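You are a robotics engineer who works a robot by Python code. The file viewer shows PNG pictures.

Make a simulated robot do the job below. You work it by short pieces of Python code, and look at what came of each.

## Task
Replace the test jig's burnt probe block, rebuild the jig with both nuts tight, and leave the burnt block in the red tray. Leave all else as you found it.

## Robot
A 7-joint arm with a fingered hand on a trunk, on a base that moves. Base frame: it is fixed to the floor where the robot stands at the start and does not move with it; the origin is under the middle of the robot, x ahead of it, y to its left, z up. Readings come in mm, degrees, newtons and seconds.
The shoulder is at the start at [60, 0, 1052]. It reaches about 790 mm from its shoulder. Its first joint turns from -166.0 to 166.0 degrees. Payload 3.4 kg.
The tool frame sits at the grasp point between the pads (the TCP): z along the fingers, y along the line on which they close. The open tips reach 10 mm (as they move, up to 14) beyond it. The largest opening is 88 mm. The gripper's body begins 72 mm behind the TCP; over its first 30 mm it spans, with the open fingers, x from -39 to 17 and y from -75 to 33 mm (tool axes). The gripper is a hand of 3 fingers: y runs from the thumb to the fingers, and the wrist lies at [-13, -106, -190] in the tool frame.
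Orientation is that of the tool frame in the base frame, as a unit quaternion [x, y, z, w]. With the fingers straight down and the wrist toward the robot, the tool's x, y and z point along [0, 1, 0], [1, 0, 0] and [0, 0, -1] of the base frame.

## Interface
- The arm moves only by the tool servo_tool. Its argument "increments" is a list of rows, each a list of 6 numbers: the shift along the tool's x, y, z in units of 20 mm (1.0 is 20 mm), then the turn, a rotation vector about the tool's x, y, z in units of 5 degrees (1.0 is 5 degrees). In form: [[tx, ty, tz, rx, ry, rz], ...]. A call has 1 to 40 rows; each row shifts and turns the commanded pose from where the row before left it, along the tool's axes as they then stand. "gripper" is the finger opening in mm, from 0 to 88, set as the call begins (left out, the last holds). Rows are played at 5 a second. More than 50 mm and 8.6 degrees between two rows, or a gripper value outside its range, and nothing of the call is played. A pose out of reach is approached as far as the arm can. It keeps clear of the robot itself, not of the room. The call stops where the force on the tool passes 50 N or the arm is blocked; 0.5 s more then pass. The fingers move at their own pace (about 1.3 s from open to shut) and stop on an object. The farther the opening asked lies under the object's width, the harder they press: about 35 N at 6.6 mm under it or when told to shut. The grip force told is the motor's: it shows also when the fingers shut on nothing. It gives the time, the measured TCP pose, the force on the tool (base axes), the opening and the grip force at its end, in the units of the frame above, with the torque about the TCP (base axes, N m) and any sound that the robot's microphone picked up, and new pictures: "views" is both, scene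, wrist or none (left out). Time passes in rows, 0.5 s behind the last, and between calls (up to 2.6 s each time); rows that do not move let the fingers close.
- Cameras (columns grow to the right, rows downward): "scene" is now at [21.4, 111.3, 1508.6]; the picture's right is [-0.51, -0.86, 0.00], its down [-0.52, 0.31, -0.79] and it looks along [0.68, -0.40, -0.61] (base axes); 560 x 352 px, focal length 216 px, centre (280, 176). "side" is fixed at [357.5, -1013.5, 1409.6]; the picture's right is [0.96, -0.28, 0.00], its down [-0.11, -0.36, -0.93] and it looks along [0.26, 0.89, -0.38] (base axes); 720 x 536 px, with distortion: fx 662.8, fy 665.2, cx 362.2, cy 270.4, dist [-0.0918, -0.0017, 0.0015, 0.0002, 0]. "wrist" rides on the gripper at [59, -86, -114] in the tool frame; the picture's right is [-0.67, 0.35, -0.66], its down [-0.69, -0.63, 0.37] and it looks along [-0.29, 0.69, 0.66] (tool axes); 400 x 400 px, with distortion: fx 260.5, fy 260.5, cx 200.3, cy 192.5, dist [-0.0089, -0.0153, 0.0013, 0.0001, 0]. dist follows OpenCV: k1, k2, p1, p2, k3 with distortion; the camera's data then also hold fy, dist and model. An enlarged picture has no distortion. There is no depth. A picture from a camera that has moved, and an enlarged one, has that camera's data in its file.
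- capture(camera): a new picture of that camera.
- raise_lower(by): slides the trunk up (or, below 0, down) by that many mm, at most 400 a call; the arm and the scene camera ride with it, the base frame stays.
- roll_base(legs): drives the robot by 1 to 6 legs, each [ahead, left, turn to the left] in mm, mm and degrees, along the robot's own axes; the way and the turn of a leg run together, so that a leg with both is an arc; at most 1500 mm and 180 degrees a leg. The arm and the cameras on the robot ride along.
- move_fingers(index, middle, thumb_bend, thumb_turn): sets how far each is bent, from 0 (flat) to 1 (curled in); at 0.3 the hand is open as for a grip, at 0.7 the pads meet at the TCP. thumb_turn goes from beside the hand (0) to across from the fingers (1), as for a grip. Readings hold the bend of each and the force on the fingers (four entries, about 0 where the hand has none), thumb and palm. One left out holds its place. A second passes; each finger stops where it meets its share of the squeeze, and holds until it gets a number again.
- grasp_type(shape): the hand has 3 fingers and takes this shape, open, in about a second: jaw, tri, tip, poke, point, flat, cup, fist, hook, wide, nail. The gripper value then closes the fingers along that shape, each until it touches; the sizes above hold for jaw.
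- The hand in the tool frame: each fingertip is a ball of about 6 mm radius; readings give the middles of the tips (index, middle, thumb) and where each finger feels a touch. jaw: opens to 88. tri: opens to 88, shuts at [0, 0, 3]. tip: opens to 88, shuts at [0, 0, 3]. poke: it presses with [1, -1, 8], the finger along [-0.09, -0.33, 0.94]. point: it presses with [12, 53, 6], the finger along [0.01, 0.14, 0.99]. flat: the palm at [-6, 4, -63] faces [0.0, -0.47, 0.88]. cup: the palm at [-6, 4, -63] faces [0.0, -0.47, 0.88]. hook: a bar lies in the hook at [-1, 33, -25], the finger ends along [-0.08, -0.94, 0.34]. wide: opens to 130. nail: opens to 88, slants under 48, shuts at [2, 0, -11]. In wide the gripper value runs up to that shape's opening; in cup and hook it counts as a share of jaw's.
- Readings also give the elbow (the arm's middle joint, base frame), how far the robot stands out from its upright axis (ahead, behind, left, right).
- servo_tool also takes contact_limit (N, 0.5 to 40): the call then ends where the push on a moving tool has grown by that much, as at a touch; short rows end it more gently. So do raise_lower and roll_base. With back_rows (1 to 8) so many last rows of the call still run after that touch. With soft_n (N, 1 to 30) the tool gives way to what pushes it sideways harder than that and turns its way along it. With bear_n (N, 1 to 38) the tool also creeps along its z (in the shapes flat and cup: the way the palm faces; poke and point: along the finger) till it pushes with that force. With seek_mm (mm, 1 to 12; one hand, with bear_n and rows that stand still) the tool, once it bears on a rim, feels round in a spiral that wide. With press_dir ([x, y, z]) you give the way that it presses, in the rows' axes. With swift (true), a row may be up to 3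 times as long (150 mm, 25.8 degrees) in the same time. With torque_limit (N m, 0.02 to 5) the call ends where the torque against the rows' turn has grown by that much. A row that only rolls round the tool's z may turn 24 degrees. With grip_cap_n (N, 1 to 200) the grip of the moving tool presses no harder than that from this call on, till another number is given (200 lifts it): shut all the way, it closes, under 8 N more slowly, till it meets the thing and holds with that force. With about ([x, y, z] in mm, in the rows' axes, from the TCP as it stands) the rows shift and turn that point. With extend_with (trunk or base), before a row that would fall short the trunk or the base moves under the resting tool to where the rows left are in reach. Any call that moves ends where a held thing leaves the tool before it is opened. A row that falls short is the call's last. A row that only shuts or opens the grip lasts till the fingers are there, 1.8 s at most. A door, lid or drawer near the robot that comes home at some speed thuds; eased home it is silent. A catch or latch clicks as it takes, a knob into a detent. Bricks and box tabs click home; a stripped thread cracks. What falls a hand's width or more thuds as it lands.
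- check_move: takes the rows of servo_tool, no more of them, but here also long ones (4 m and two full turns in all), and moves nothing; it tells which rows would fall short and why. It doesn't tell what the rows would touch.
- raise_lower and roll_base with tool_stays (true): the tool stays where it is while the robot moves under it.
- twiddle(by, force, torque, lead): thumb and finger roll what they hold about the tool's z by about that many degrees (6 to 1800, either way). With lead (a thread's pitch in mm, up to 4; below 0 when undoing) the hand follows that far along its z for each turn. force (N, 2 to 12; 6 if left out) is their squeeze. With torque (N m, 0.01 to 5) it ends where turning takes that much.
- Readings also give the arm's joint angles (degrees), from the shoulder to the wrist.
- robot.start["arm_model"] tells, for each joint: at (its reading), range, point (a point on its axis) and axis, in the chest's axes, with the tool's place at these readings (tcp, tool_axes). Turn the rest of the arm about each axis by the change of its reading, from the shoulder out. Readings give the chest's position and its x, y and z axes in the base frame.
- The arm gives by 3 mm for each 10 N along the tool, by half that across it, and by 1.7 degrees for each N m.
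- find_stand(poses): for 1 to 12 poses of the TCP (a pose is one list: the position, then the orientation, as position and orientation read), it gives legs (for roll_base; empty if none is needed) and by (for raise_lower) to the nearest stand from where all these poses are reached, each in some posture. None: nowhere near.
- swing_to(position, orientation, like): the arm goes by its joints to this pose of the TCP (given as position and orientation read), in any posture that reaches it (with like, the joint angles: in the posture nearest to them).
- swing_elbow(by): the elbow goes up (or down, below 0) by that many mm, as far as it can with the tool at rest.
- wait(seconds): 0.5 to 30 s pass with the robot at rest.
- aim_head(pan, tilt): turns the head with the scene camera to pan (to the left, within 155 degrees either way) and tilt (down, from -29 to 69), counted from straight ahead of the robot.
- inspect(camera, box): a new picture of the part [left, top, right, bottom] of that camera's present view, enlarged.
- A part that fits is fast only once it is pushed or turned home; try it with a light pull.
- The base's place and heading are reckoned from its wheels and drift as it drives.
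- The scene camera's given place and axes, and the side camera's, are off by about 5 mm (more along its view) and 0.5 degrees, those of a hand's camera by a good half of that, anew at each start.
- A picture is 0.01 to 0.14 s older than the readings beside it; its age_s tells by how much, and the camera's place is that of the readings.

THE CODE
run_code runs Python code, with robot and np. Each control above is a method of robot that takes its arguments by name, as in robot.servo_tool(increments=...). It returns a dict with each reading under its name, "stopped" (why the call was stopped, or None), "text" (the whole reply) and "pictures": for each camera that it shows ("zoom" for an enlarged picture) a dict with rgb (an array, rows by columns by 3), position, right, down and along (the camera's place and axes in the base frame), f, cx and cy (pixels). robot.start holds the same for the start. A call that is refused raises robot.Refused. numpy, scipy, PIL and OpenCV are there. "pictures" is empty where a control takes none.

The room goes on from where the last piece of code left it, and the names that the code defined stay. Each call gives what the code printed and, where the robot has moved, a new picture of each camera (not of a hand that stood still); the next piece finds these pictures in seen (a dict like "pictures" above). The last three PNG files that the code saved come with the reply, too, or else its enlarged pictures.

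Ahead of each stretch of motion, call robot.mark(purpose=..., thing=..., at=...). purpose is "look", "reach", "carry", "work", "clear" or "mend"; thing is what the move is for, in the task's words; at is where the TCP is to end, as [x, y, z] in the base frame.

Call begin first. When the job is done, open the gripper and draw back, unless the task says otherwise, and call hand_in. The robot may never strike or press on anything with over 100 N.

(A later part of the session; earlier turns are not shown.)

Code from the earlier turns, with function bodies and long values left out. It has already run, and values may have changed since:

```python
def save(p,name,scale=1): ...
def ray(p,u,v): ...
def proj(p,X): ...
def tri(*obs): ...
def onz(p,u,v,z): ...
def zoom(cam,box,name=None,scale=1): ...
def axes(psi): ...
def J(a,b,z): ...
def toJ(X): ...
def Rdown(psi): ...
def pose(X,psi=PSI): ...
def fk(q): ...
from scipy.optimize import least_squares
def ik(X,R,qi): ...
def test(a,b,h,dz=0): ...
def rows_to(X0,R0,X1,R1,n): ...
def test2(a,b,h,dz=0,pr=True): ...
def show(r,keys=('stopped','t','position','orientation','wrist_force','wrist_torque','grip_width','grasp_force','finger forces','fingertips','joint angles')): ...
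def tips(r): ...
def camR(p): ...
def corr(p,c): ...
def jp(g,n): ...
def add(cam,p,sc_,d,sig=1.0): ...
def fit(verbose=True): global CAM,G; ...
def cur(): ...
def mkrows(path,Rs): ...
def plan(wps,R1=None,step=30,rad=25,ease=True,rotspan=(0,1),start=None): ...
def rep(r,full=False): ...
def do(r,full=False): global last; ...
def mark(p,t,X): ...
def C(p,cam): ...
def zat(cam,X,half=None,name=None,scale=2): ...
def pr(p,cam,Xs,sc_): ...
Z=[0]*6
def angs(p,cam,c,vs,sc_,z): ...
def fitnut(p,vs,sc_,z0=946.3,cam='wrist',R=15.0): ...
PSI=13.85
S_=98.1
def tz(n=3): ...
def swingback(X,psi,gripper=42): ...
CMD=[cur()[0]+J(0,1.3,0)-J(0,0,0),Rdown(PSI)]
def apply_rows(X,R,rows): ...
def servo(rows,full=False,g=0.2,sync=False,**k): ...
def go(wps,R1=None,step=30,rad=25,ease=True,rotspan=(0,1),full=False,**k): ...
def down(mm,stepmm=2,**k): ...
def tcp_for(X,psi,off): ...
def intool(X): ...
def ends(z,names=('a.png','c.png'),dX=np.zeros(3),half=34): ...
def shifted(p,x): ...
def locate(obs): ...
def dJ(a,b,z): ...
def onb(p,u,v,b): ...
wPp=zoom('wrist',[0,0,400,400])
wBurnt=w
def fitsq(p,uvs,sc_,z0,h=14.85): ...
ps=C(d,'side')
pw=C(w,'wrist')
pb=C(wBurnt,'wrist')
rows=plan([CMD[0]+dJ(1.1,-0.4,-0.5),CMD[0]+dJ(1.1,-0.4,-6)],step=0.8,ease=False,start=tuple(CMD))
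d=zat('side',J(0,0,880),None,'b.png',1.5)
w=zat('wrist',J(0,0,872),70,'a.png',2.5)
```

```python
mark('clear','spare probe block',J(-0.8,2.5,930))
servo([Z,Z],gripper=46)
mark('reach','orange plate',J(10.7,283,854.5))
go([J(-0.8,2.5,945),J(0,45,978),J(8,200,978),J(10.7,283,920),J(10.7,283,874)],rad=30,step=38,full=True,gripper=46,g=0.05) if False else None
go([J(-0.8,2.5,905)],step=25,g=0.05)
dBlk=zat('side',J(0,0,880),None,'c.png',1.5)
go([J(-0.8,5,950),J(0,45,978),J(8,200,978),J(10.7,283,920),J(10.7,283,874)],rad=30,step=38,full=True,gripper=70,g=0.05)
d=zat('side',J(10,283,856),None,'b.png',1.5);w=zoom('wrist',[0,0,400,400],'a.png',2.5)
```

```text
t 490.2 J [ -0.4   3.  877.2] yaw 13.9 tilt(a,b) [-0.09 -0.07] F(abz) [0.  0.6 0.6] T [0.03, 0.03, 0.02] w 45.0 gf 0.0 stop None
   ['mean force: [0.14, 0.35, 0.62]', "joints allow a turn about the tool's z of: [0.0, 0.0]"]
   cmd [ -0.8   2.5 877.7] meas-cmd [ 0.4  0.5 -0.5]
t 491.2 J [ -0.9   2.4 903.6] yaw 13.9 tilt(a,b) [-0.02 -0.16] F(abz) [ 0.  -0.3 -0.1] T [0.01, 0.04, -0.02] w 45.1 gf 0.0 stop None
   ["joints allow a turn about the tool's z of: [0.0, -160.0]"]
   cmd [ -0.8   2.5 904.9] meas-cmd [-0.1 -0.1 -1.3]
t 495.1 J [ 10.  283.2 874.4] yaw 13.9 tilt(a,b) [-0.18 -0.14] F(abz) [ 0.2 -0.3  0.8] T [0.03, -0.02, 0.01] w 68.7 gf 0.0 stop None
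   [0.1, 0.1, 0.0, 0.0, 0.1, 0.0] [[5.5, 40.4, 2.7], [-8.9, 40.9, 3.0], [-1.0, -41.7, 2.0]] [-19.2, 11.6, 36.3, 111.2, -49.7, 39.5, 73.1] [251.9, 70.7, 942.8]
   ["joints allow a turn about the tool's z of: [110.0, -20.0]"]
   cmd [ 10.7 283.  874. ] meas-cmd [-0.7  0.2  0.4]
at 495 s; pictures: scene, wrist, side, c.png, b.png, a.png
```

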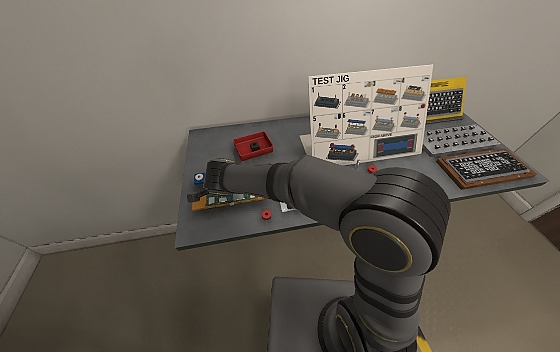

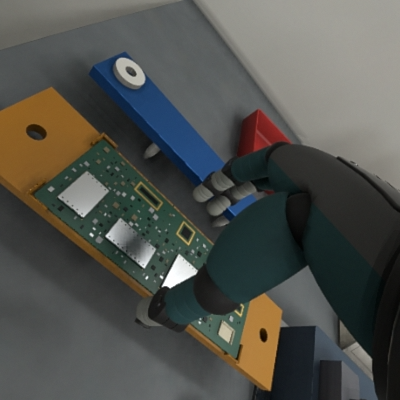

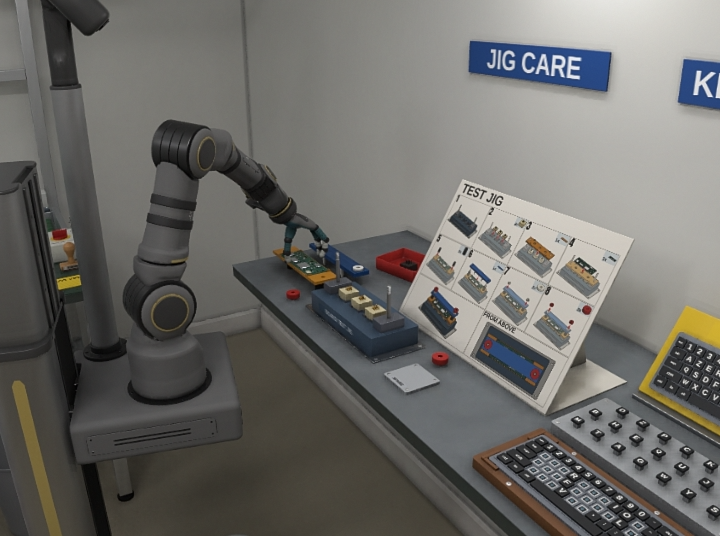

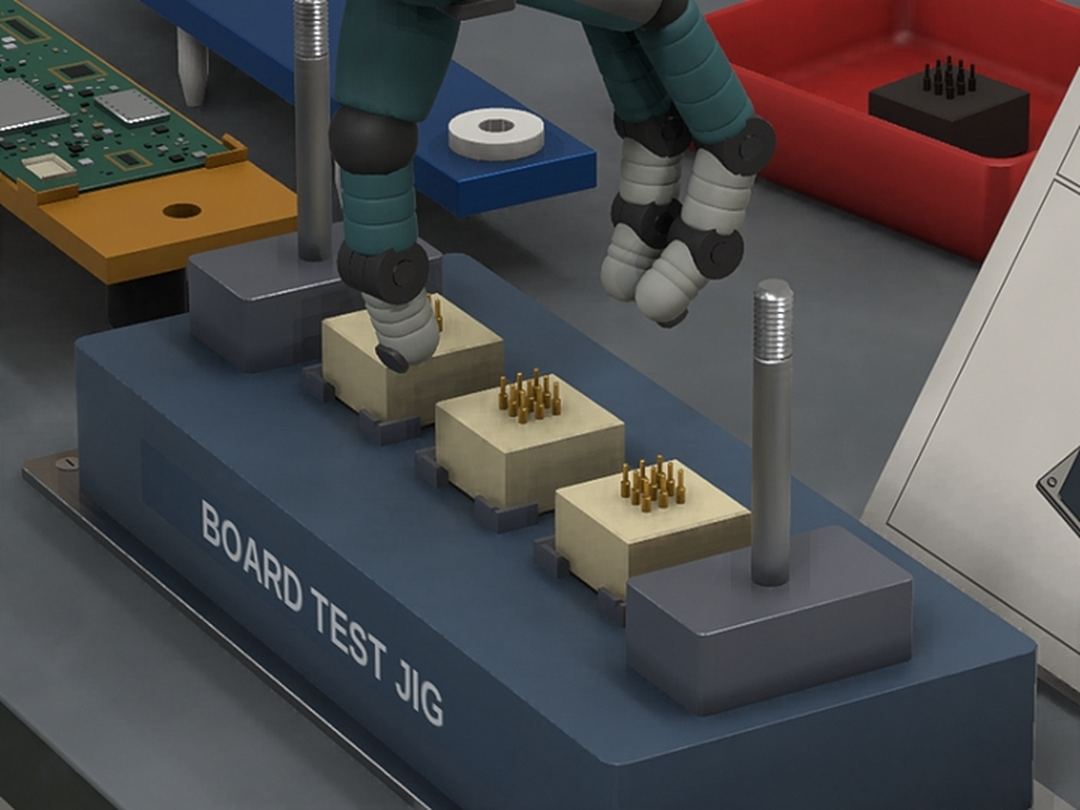

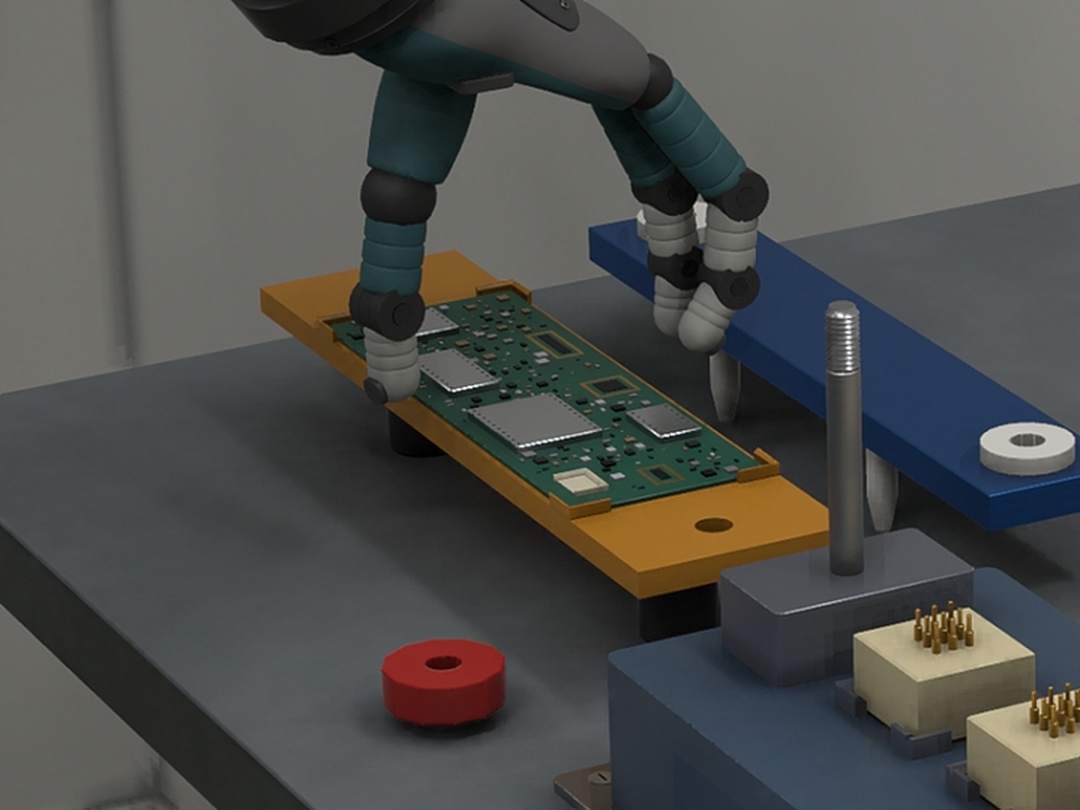

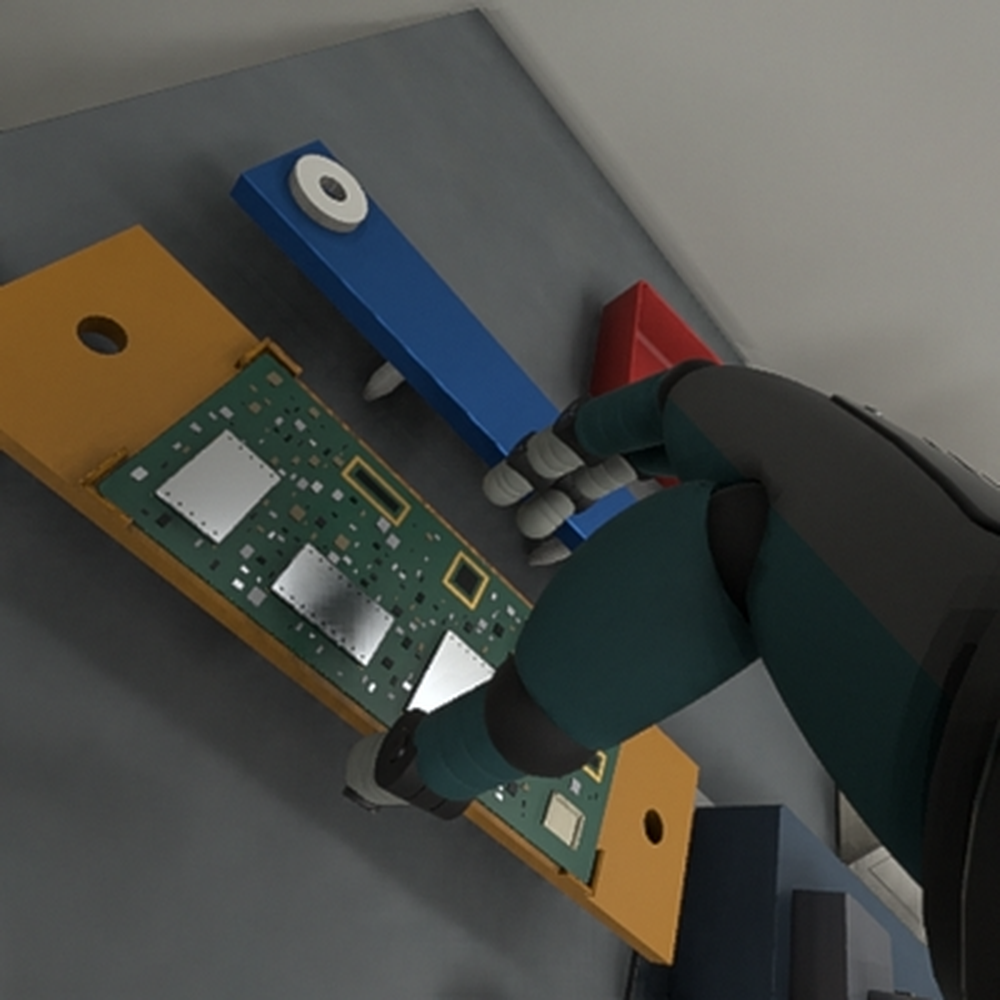

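```python
def toolcam(p):
    # wrist picture with its camera in the tool frame (nominal mount + fitted error), free of pose noise
    q=dict(p);q['position']=TC['position'];q['right']=TC['right'];q['down']=TC['down'];q['along']=TC['along'];return q
def getTC():
    p=C(zoom('wrist',[0,0,400,400]),'wrist');X,R=cur()
    return dict(position=R.inv().apply(p['position']-X),**{k:R.inv().apply(p[k]) for k in('right','down','along')})
TC=getTC();print(TC)
def two(p,uvL,uvR,sc_,pR=None,sp=None,scR=None):
    # centre (tool x,y,z) and yaw of two level points sp apart
    sp=sp or 2*S_;pl=toolcam(p);pr_=toolcam(pR if pR is not None else p)
    def f(x):
        u=np.array([np.cos(np.radians(x[3])),np.sin(np.radians(x[3])),0])*sp/2
        return np.r_[proj(pl,x[:3]+u)-np.array(uvL)/sc_,proj(pr_,x[:3]-u)-np.array(uvR)/(scR or sc_)]
    return least_squares(f,np.zeros(4)).x.round(2)
print('at put',two(wPp,(118,292),(705,832),2.5));xn=two(w,(101,335),(654,827),2.5);print('now',xn)
print('1st (slipped)',two(w,(116,289),(692,822),2.5))
```

```text
{'position': array([  57.12675141,  -84.02272161, -116.49224975]), 'right': array([-0.67212865,  0.34614847, -0.65454131]), 'down': array([-0.68522543, -0.6257345 ,  0.37272301]), 'along': array([-0.28055157,  0.69902617,  0.65776381])}
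at put [ 0.02 -2.04 -1.56  0.28]
now [ 0.36 -0.61 16.04  0.3 ]
1st (slipped) [1.86 0.18 1.74 0.49]
at 495 s; pictures: 436_zoom.png
```

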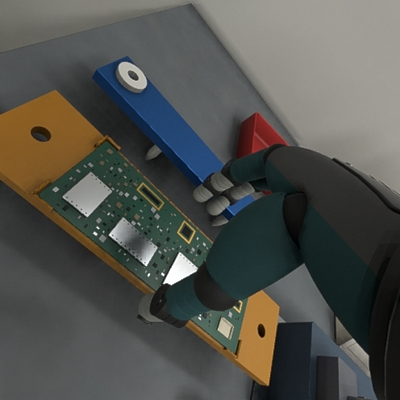

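```python
go([CMD[0]+dJ(0,0,-17.4)],step=10,g=0.0,gripper=66)
w=zoom('wrist',[0,0,400,400],'a.png',2.5);d=zat('side',J(10,283,856),None,'b.png',1.5)
```

```text
t 496.3 J [ 12.7 282.5 855.4] yaw 13.9 tilt(a,b) [-0.18 -0.14] F(abz) [-1.5 -0.5 -0.7] T [0.03, -0.01, 0.02] w 64.9 gf 0.2 stop None
   ["joints allow a turn about the tool's z of: [110.0, -170.0]"]
   cmd [ 10.7 283.  856.6] meas-cmd [ 2.  -0.5 -1.2]
at 496 s; pictures: scene, wrist, side, a.png, b.png
```

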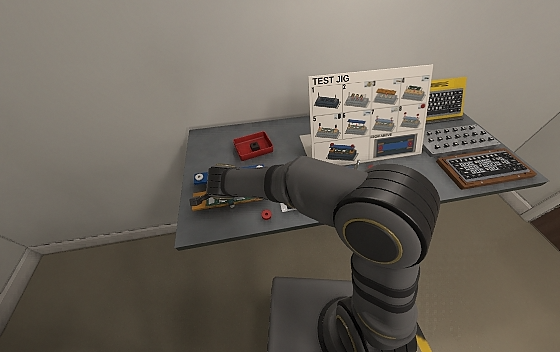

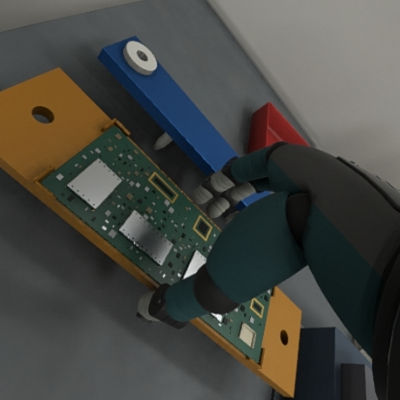

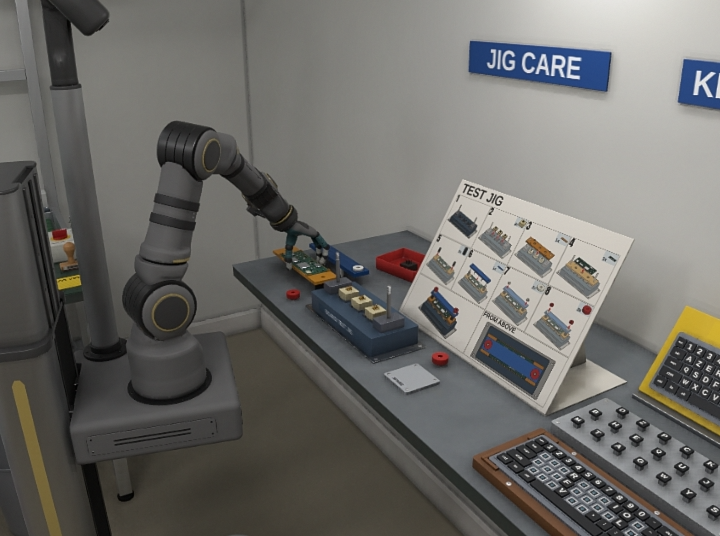

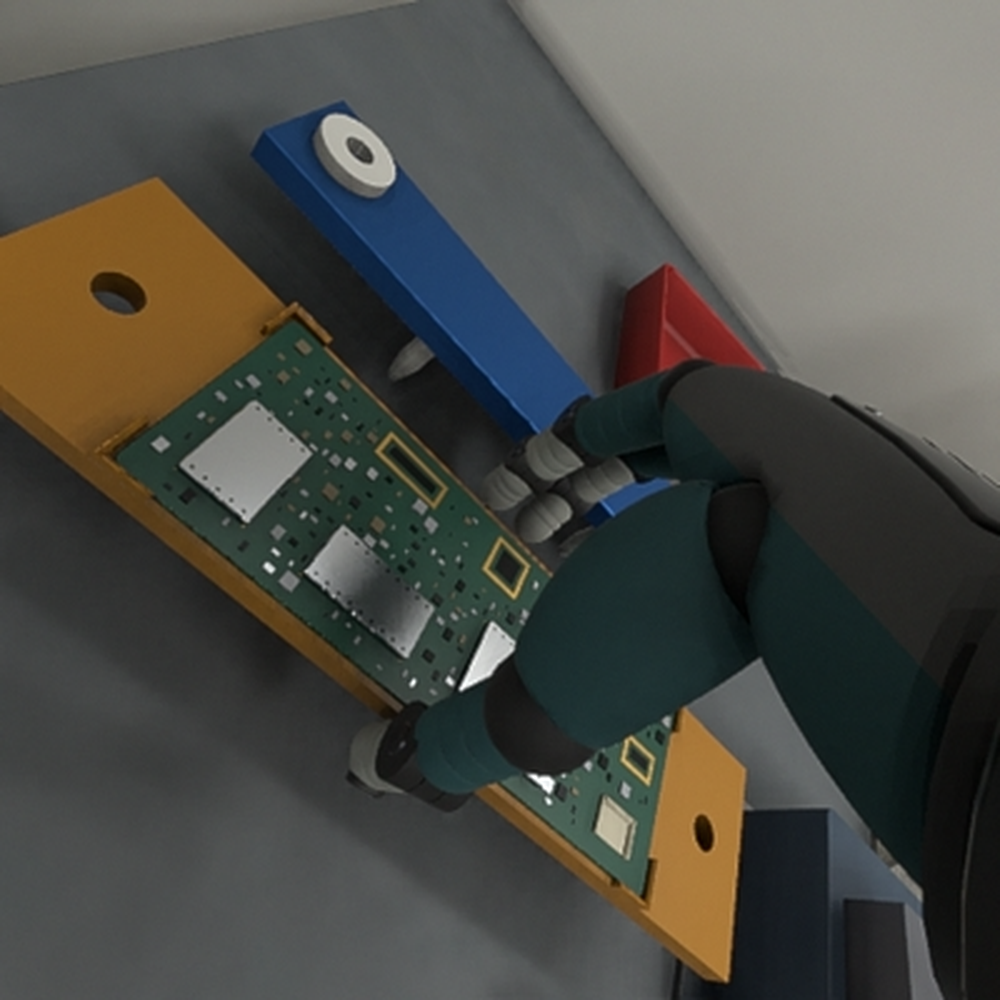

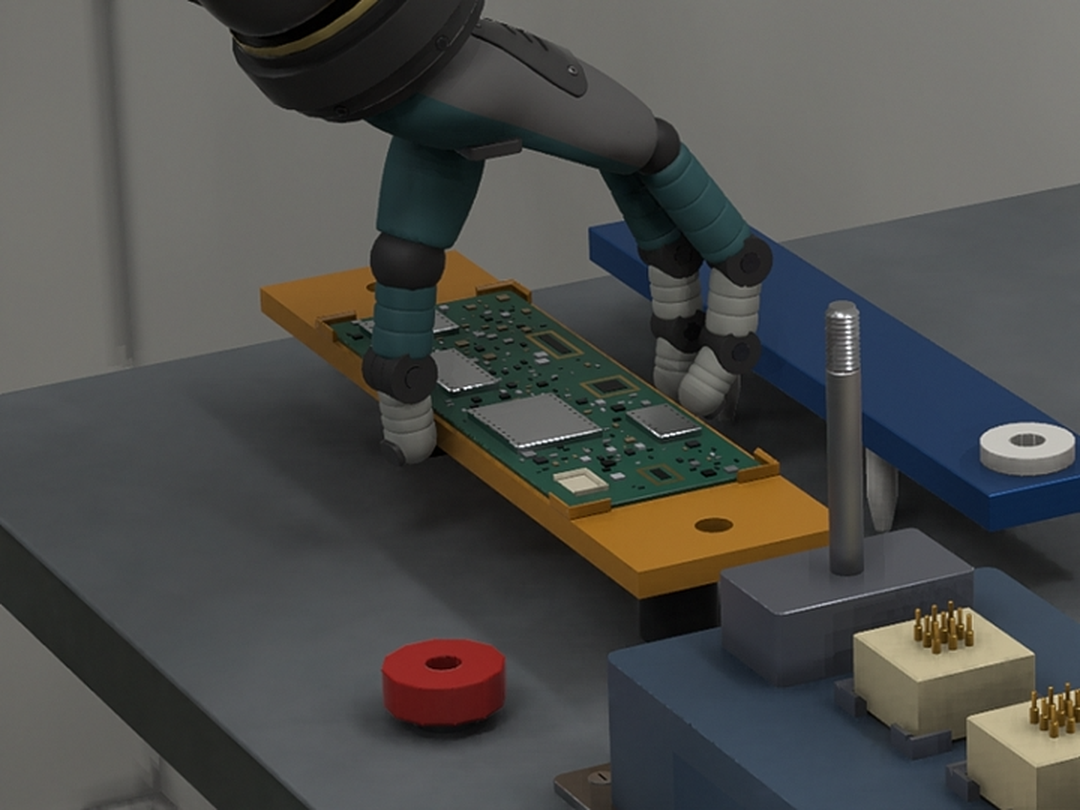

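```python
servo([Z]*5,gripper=0,grip_cap_n=15,full=True)
mark('carry','orange plate',J(3,1.5,884))
down(-12,2,g=0.0,full=True)
w=zoom('wrist',[0,0,400,400],'a.png',2.5);d=zat('side',J(10,283,856),None,'b.png',1.5)
```

```text
t 497.9 J [ 12.8 282.3 855.2] yaw 13.9 tilt(a,b) [-0.18 -0.14] F(abz) [-0.3 -0.5  0. ] T [0.03, 0.02, 0.03] w 52.5 gf 14.5 stop None
   [9.2, 5.1, 0.0, 0.1, 14.1, 0.0] [[4.6, 28.6, 2.2], [-8.7, 30.1, 2.6], [0.7, -35.6, 2.6]] [-20.5, 13.7, 35.0, 112.3, -53.8, 38.0, 77.2] [251.9, 70.7, 942.8]
   ['mean force: [0.13, 0.11, 0.03]', 'touch: [[4.2, 25.3, 3.6], [-9.2, 25.7, 2.9], [0.5, -32.0, 3.1]]', "joints allow a turn about the tool's z of: [110.0, -170.0]"]
   cmd [ 10.7 283.  856.6] meas-cmd [ 2.1 -0.7 -1.4]
t 499.6 J [ 12.4 282.7 869.1] yaw 13.9 tilt(a,b) [-0.09 -0.07] F(abz) [ 0.5 -0.9 -2. ] T [0.04, 0.03, -0.03] w 52.5 gf 15.0 stop None
   [9.3, 4.5, 0.0, 0.1, 13.8, 0.0] [[6.3, 28.3, 3.2], [-8.7, 30.1, 2.6], [0.7, -35.6, 2.6]] [-19.7, 12.3, 35.7, 111.6, -51.0, 38.9, 74.4] [251.9, 70.8, 942.8]
   ['touch: [[6.0, 26.0, 2.7], [-9.0, 25.7, 3.2], [-0.1, -32.4, 3.6]]', "joints allow a turn about the tool's z of: [110.0, -170.0]"]
   cmd [ 10.7 283.  868.6] meas-cmd [ 1.7 -0.3  0.5]
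at 500 s; pictures: scene, wrist, side, a.png, b.png
```

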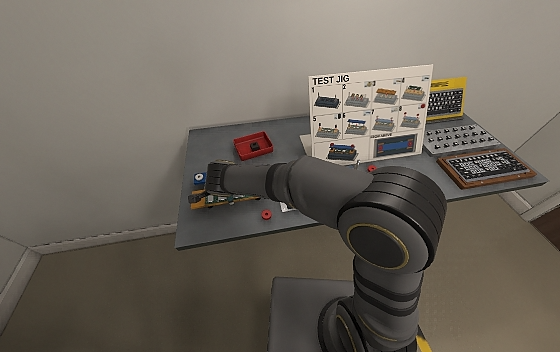

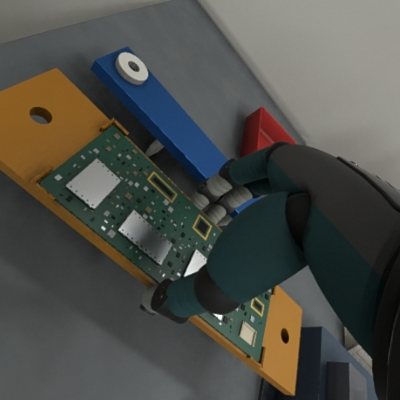

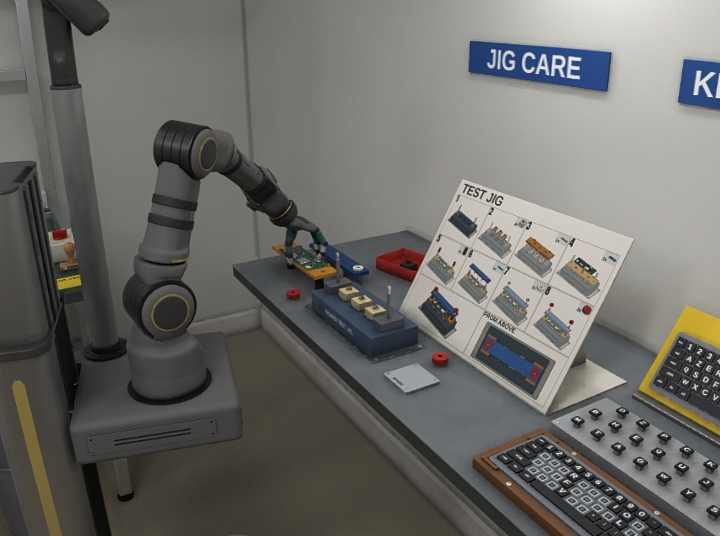

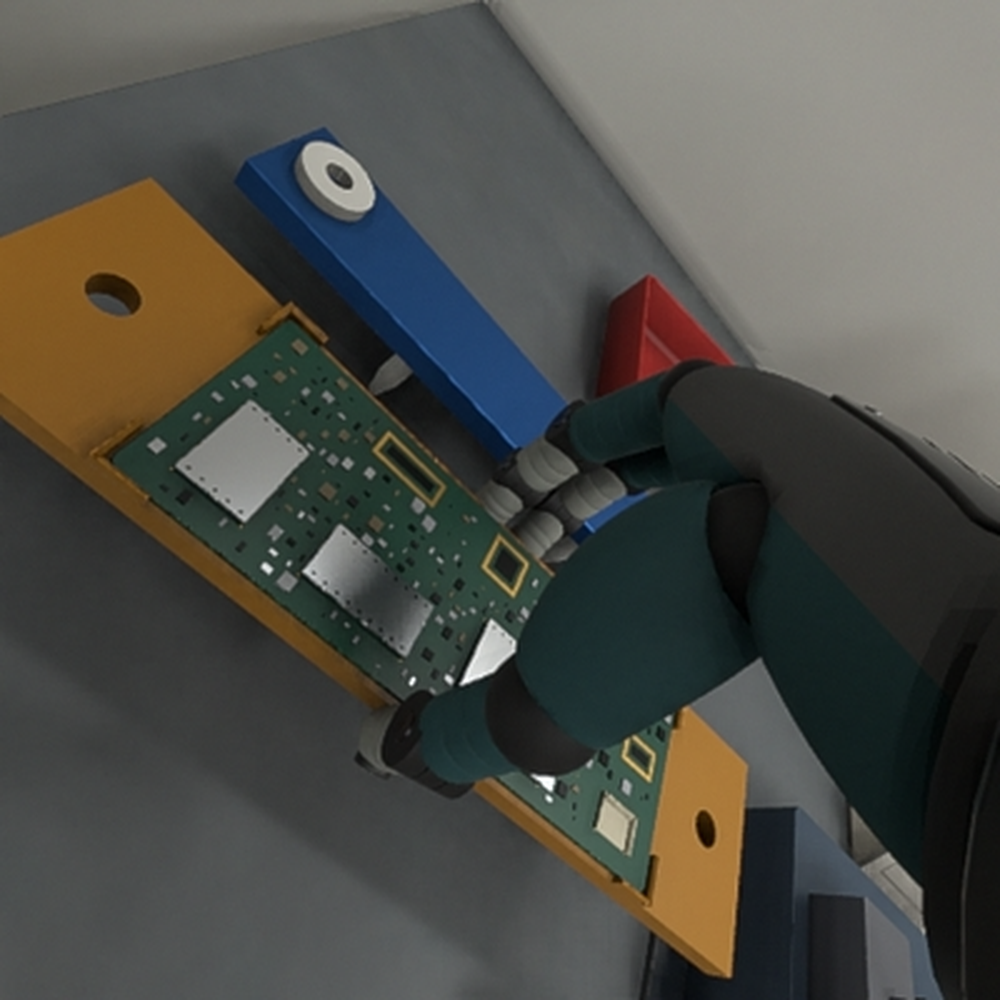

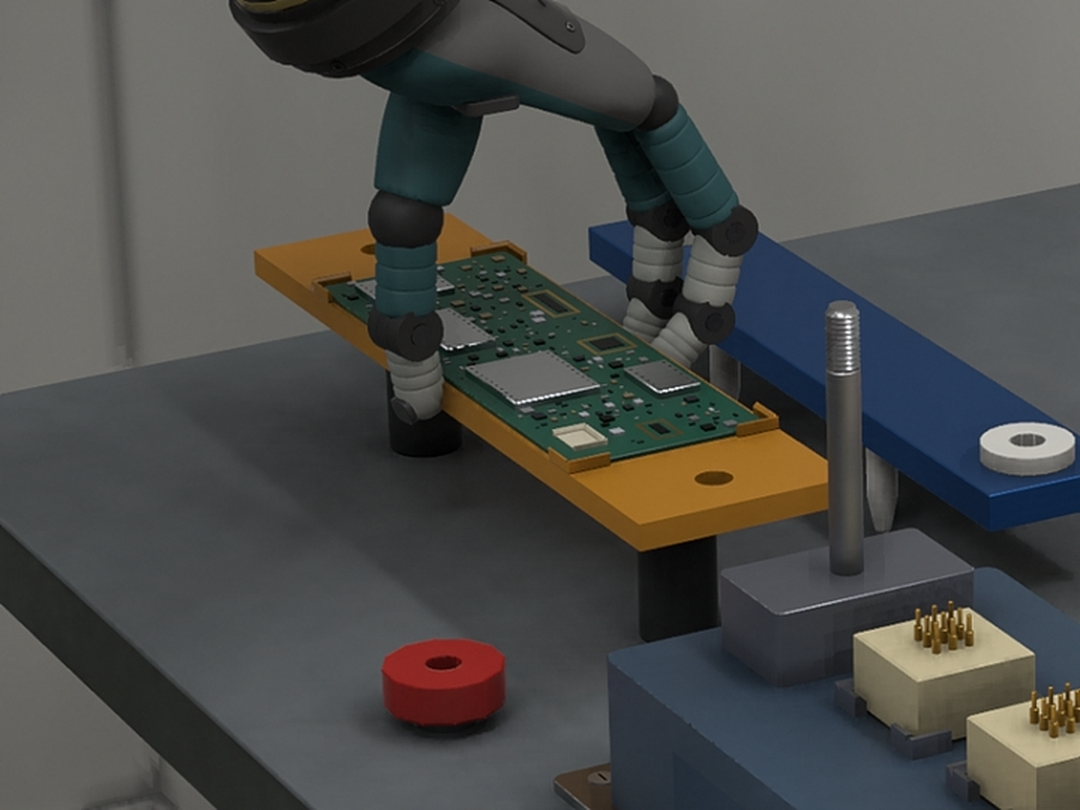

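```python
x0=toJ(CMD[0])
rows=plan([J(x0[0],x0[1],985),J(2.4,1.2,985),J(2.4,1.2,954)],step=26,rad=28,start=tuple(CMD))
print(len(rows));servo(rows,full=True,g=0.05)
d=zat('side',J(0,0,945),None,'b.png',1.5);w=zoom('wrist',[0,0,400,400],'a.png',2.5);s=zat('scene',J(0,0,935),None,'c.png',2)
```

```text
24
t 504.7 J [  3.3  -0.4 954.1] yaw 13.9 tilt(a,b) [0. 0.] F(abz) [-0.8  0.1 -1.1] T [0.01, -0.01, 0.02] w 52.7 gf 15.1 stop None
   [8.6, 4.6, 0.0, 0.0, 13.2, 0.1] [[4.3, 29.6, 3.1], [-8.7, 30.1, 2.6], [0.7, -35.6, 2.6]] [-6.1, -13.4, -3.4, 120.6, 10.3, 36.9, -17.8] [251.9, 70.3, 942.8]
   ['touch: [[3.9, 25.3, 2.8], [-9.1, 25.8, 2.5], [0.0, -32.3, 3.7]]', "joints allow a turn about the tool's z of: [140.0, -130.0]"]
   cmd [  2.4   1.1 954. ] meas-cmd [ 0.9 -1.5  0.1]
at 505 s; pictures: scene, wrist, side, b.png, a.png, c.png
```

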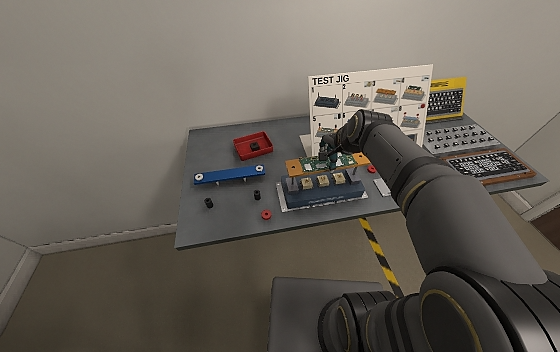

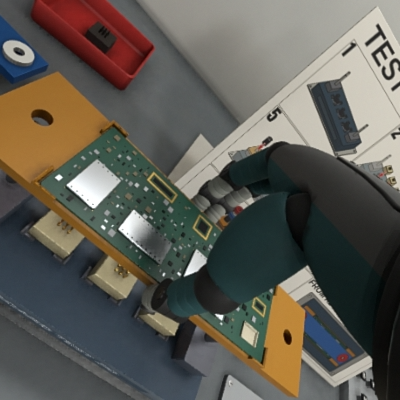

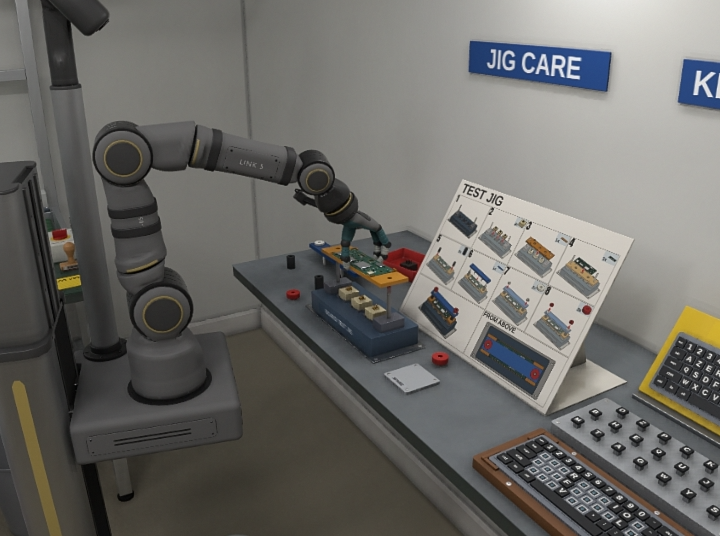

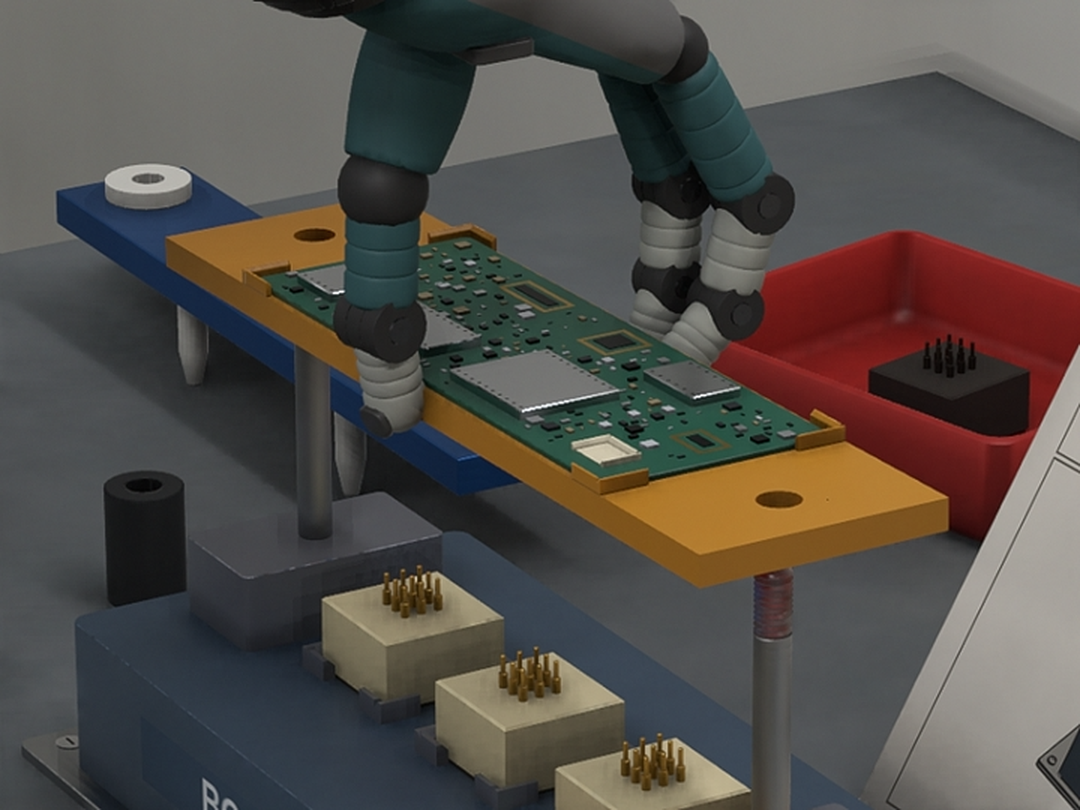

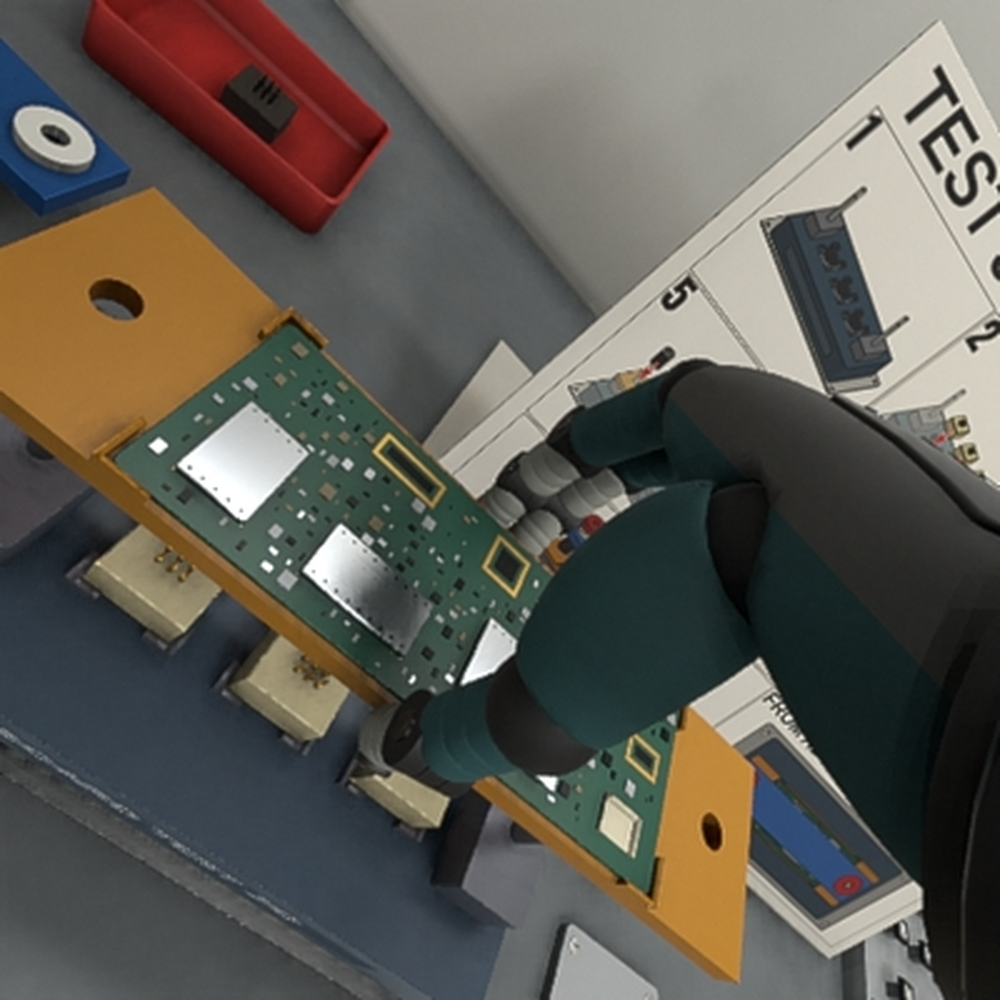

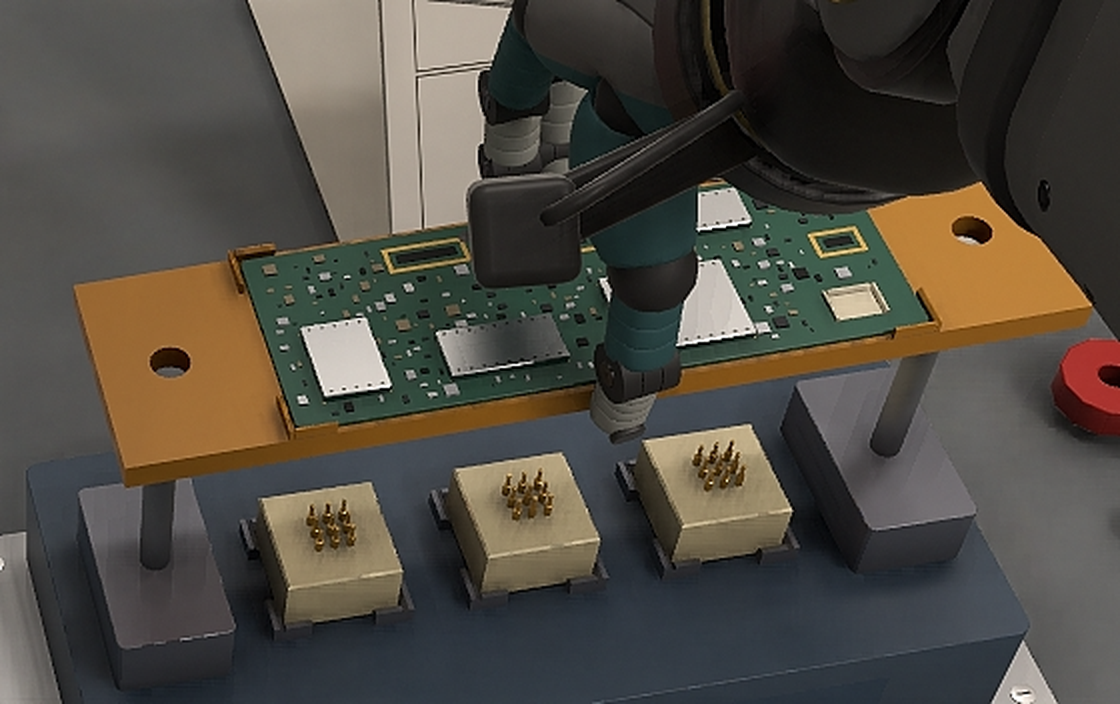

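```python
ps=C(d,'side');pc=C(s,'scene');pb=C(dBlk,'side')
def T2(a,b,p1=None):
    X,e=tri((p1 or ps,a[0]/1.5,a[1]/1.5),(pc,b[0]/2,b[1]/2));return toJ(X),e
hL=T2((314.5,235),(170,362));hR=T2((779,499),(971.5,231))
rL=T2((315,533),(154,557));rR=T2((770,578),(885,444),pb)
print('holes',hL,hR);print('rods',rL,rR)
for n,h,r_ in(('L',hL,rL),('R',hR,rR)):
    X=J(r_[0][0],r_[0][1],h[0][2]);print(n,'offset',(h[0]-r_[0])[:2].round(1),'axis at hole height',proj(ps,X)*1.5,proj(pc,X)*2,'top',proj(ps,J(r_[0][0],r_[0][1],944))*1.5)
```

```text
holes (array([  0. ,  97.7, 952.6]), [0.2, 0.2]) (array([ -1.9, -98.1, 958.3]), [0.0, 0.0])
rods (array([ -0.4,  98.8, 879.3]), [0.3, 0.3]) (array([ -2.2, -97.4, 879.4]), [0.2, 0.2])
L offset [ 0.4 -1.1] axis at hole height [311.45950117 232.99453404] [165.8281783  364.73769745] top [312.01944029 268.76638587]
R offset [ 0.3 -0.7] axis at hole height [776.09394667 497.71688726] [969.10540345 232.06184079] top [775.06506303 563.89896799]
at 505 s; pictures: none, as the robot has not moved
```

```python
mark('carry','orange plate',J(2.4,1.2,883))
rows=plan([CMD[0]+dJ(0,0.2,-1),CMD[0]+dJ(0,0.2,-17)],step=1.2,ease=False,start=tuple(CMD))
servo(rows,contact_limit=3,full=True,g=0)
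d=zat('side',J(0,0,945),None,'b.png',1.5);w=zoom('wrist',[0,0,400,400],'a.png',2.5);s=zat('scene',J(0,0,935),None,'c.png',2)
```

```text
t 507.9 J [  5.1   2.6 941. ] yaw 13.9 tilt(a,b) [-0.18 -0.14] F(abz) [ 0.8 -0.3 -1.3] T [-0.02, -0.03, 0.03] w 51.3 gf 14.9 stop stopped in row 13: the force on the tool changed by as much as was asked; the commanded pose now lies on the row's line, as far along as the tool got
   [10.0, 4.5, 0.1, 0.1, 13.9, 0.0] [[4.8, 29.6, 3.5], [-8.7, 30.1, 2.6], [0.0, -35.8, 2.4]] [-6.3, -12.6, -3.2, 122.2, 10.6, 34.5, -18.0] [251.9, 70.3, 942.7]
   ['touch: [[5.1, 25.6, 2.6], [-9.2, 26.2, 3.4], [0.3, -32.4, 2.1]]', "joints allow a turn about the tool's z of: [150.0, -140.0]", "stopped in row 13: the force on the tool changed by as much as was asked; the commanded pose now lies on the row's line, as far along as the tool got"]
   cmd [  2.4   1.3 941. ] meas-cmd [2.7 1.3 0. ]
at 508 s; pictures: scene, wrist, side, b.png, a.png, c.png
```

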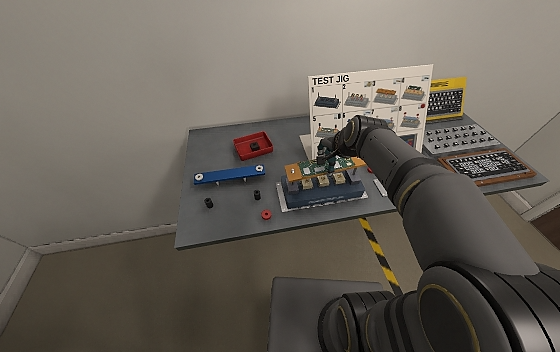

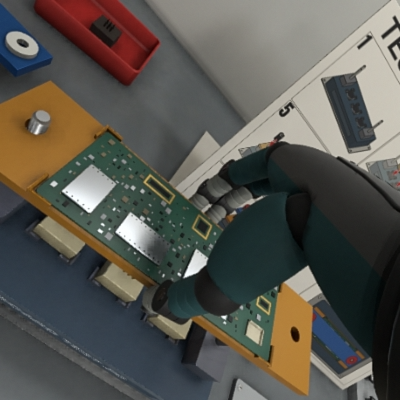

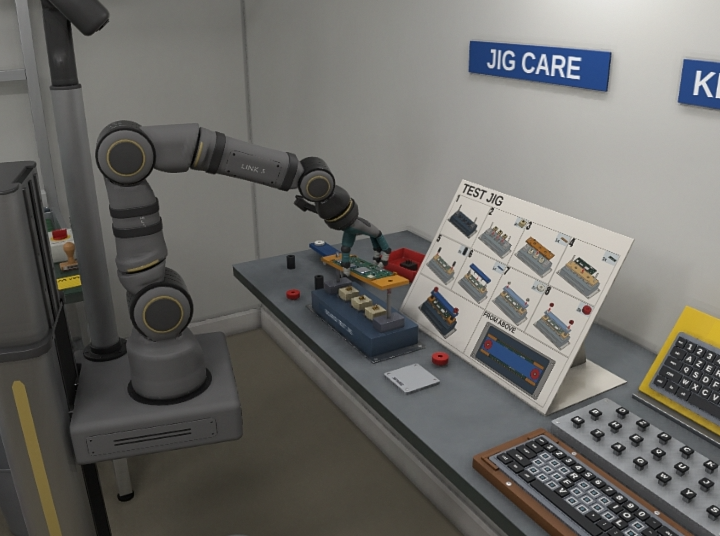

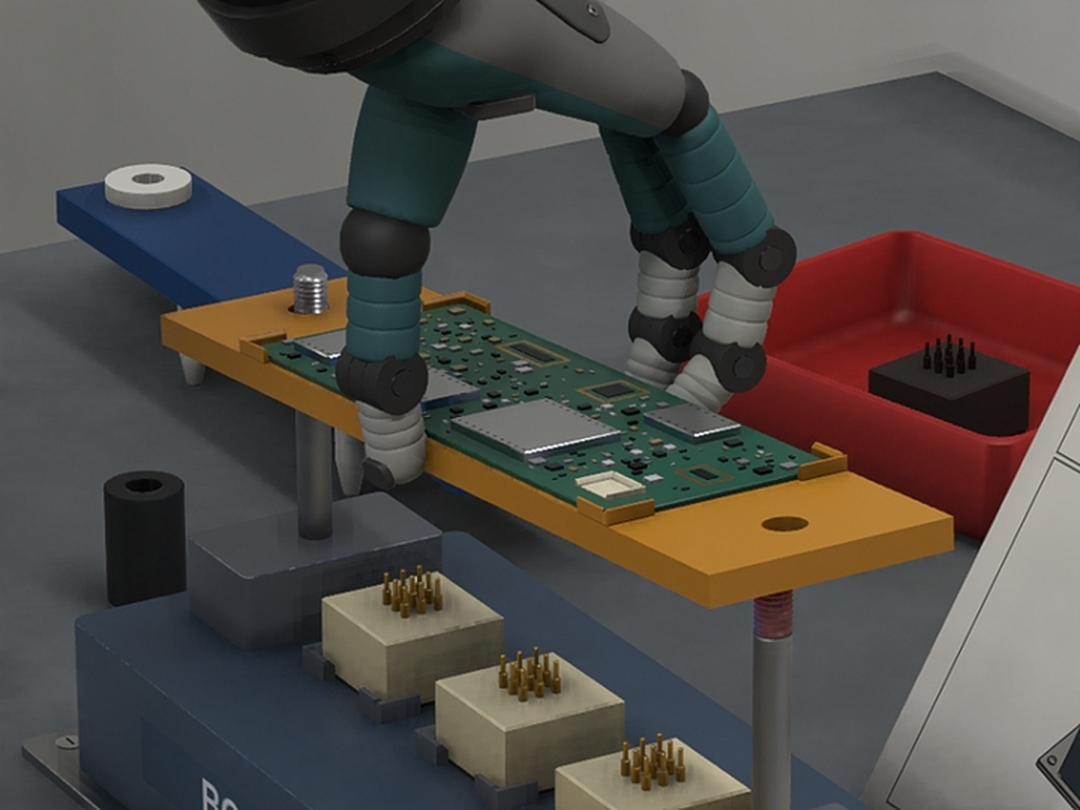

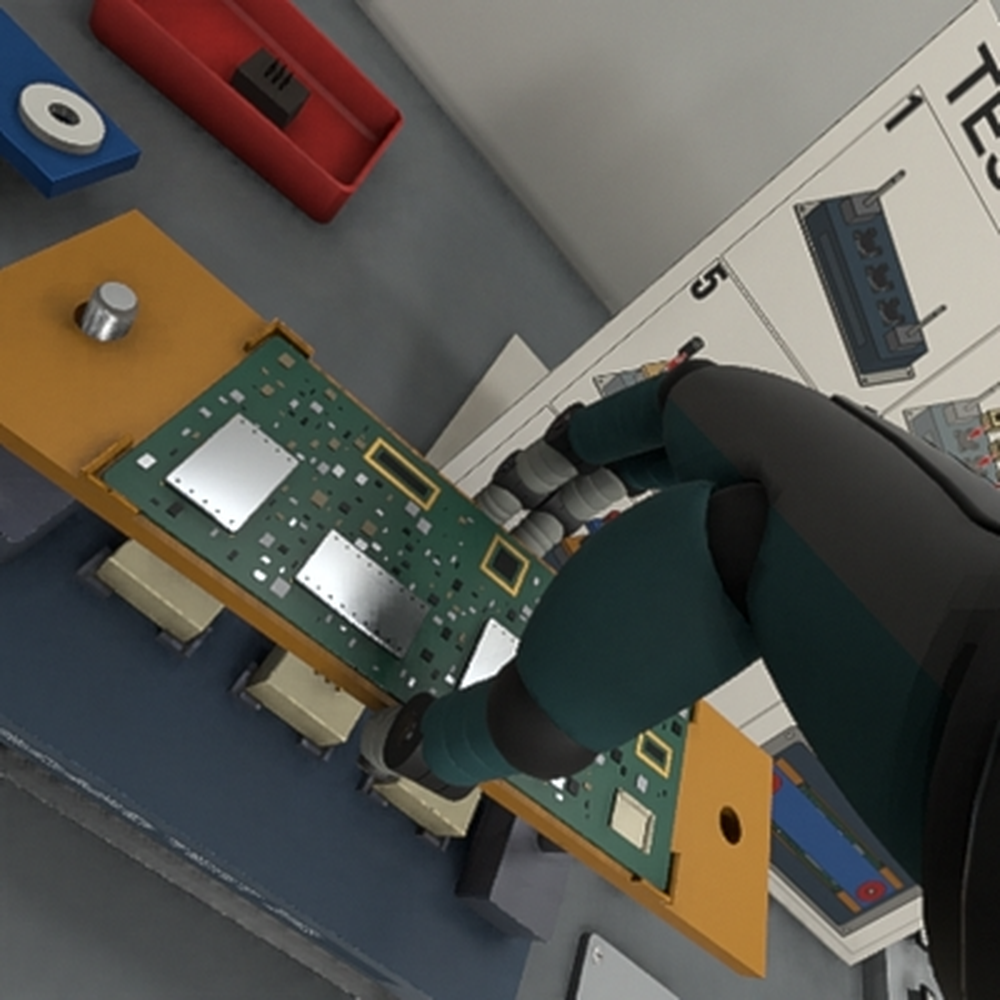

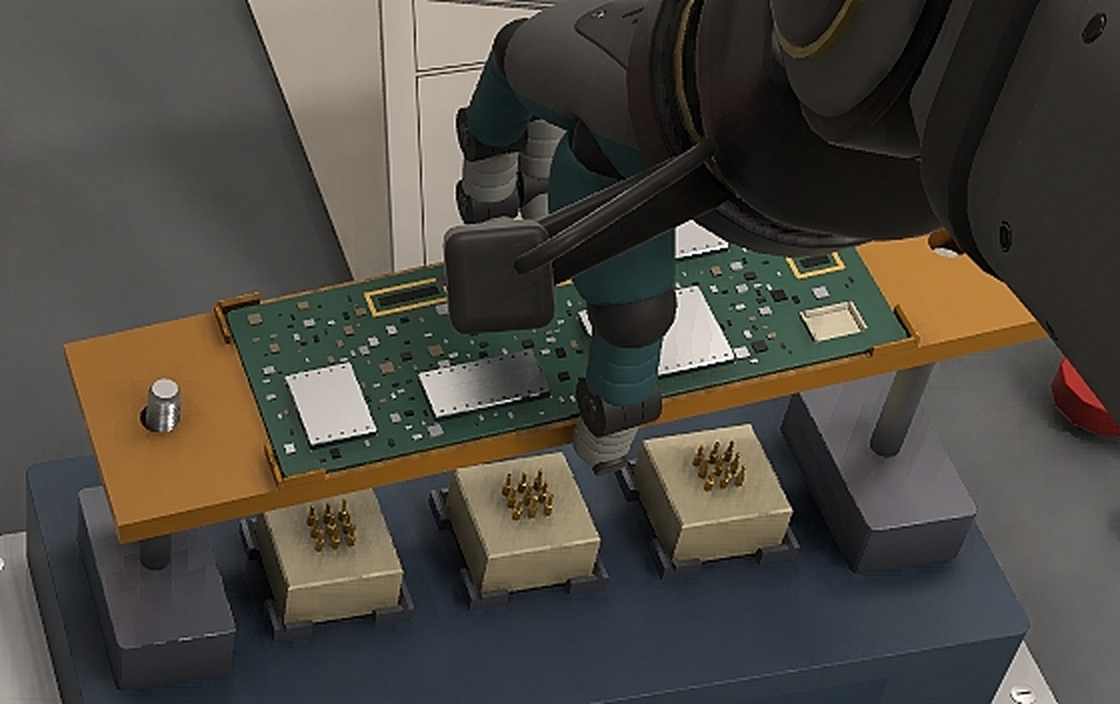

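```python
ps=C(d,'side');pc=C(s,'scene')
hR=T2((785,524),(946,243));hL=T2((308,309),(160,418))
print(hL,hR,(hR[0]-rR[0])[:2],(hL[0]-rL[0])[:2])
print(onb(ps,785/1.5,524/1.5,-95.5), toJ(tri((ps,785/1.5,524/1.5),(C(w,'wrist'),731/2.5,825/2.5))[0]))
```

```text
(array([ -1. ,  99.6, 934.3]), [0.2, 0.2]) (array([  1.6, -95.3, 951.2]), [0.1, 0.1]) [3.8 2.1] [-0.6  0.8]
[  1.3 -95.5 951.2] [  1.7 -96.  952.2]
at 508 s; pictures: none, as the robot has not moved
```

```python
mark('mend','orange plate',J(2,0.7,942))
go([CMD[0]+dJ(-0.8,-0.7,1.5)],Rdown(PSI-0.9),step=1.2,g=0,full=True)
d=zat('side',J(0,0,945),None,'b.png',1.5);w=zoom('wrist',[0,0,400,400],'a.png',2.5);s=zat('scene',J(0,0,935),None,'c.png',2)
```

```text
t 508.8 J [  2.9   2.  943.7] yaw 13.1 tilt(a,b) [-0.02 -0.16] F(abz) [ 0.7  0.8 -0.6] T [-0.01, -0.01, 0.0] w 51.3 gf 14.9 stop None
   [10.0, 4.4, 0.1, 0.1, 13.9, 0.0] [[4.8, 29.6, 3.5], [-8.7, 30.1, 2.6], [0.0, -35.8, 2.4]] [-5.8, -13.1, -2.6, 122.3, 9.6, 34.7, -16.3] [251.8, 70.3, 942.8]
   ['touch: [[4.9, 25.5, 3.1], [-8.9, 25.6, 3.0], [0.2, -32.3, 2.0]]', "joints allow a turn about the tool's z of: [150.0, -140.0]"]
   cmd [  1.6   0.6 942.5] meas-cmd [1.3 1.4 1.2]
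at 509 s; pictures: scene, wrist, side, b.png, a.png, c.png
```

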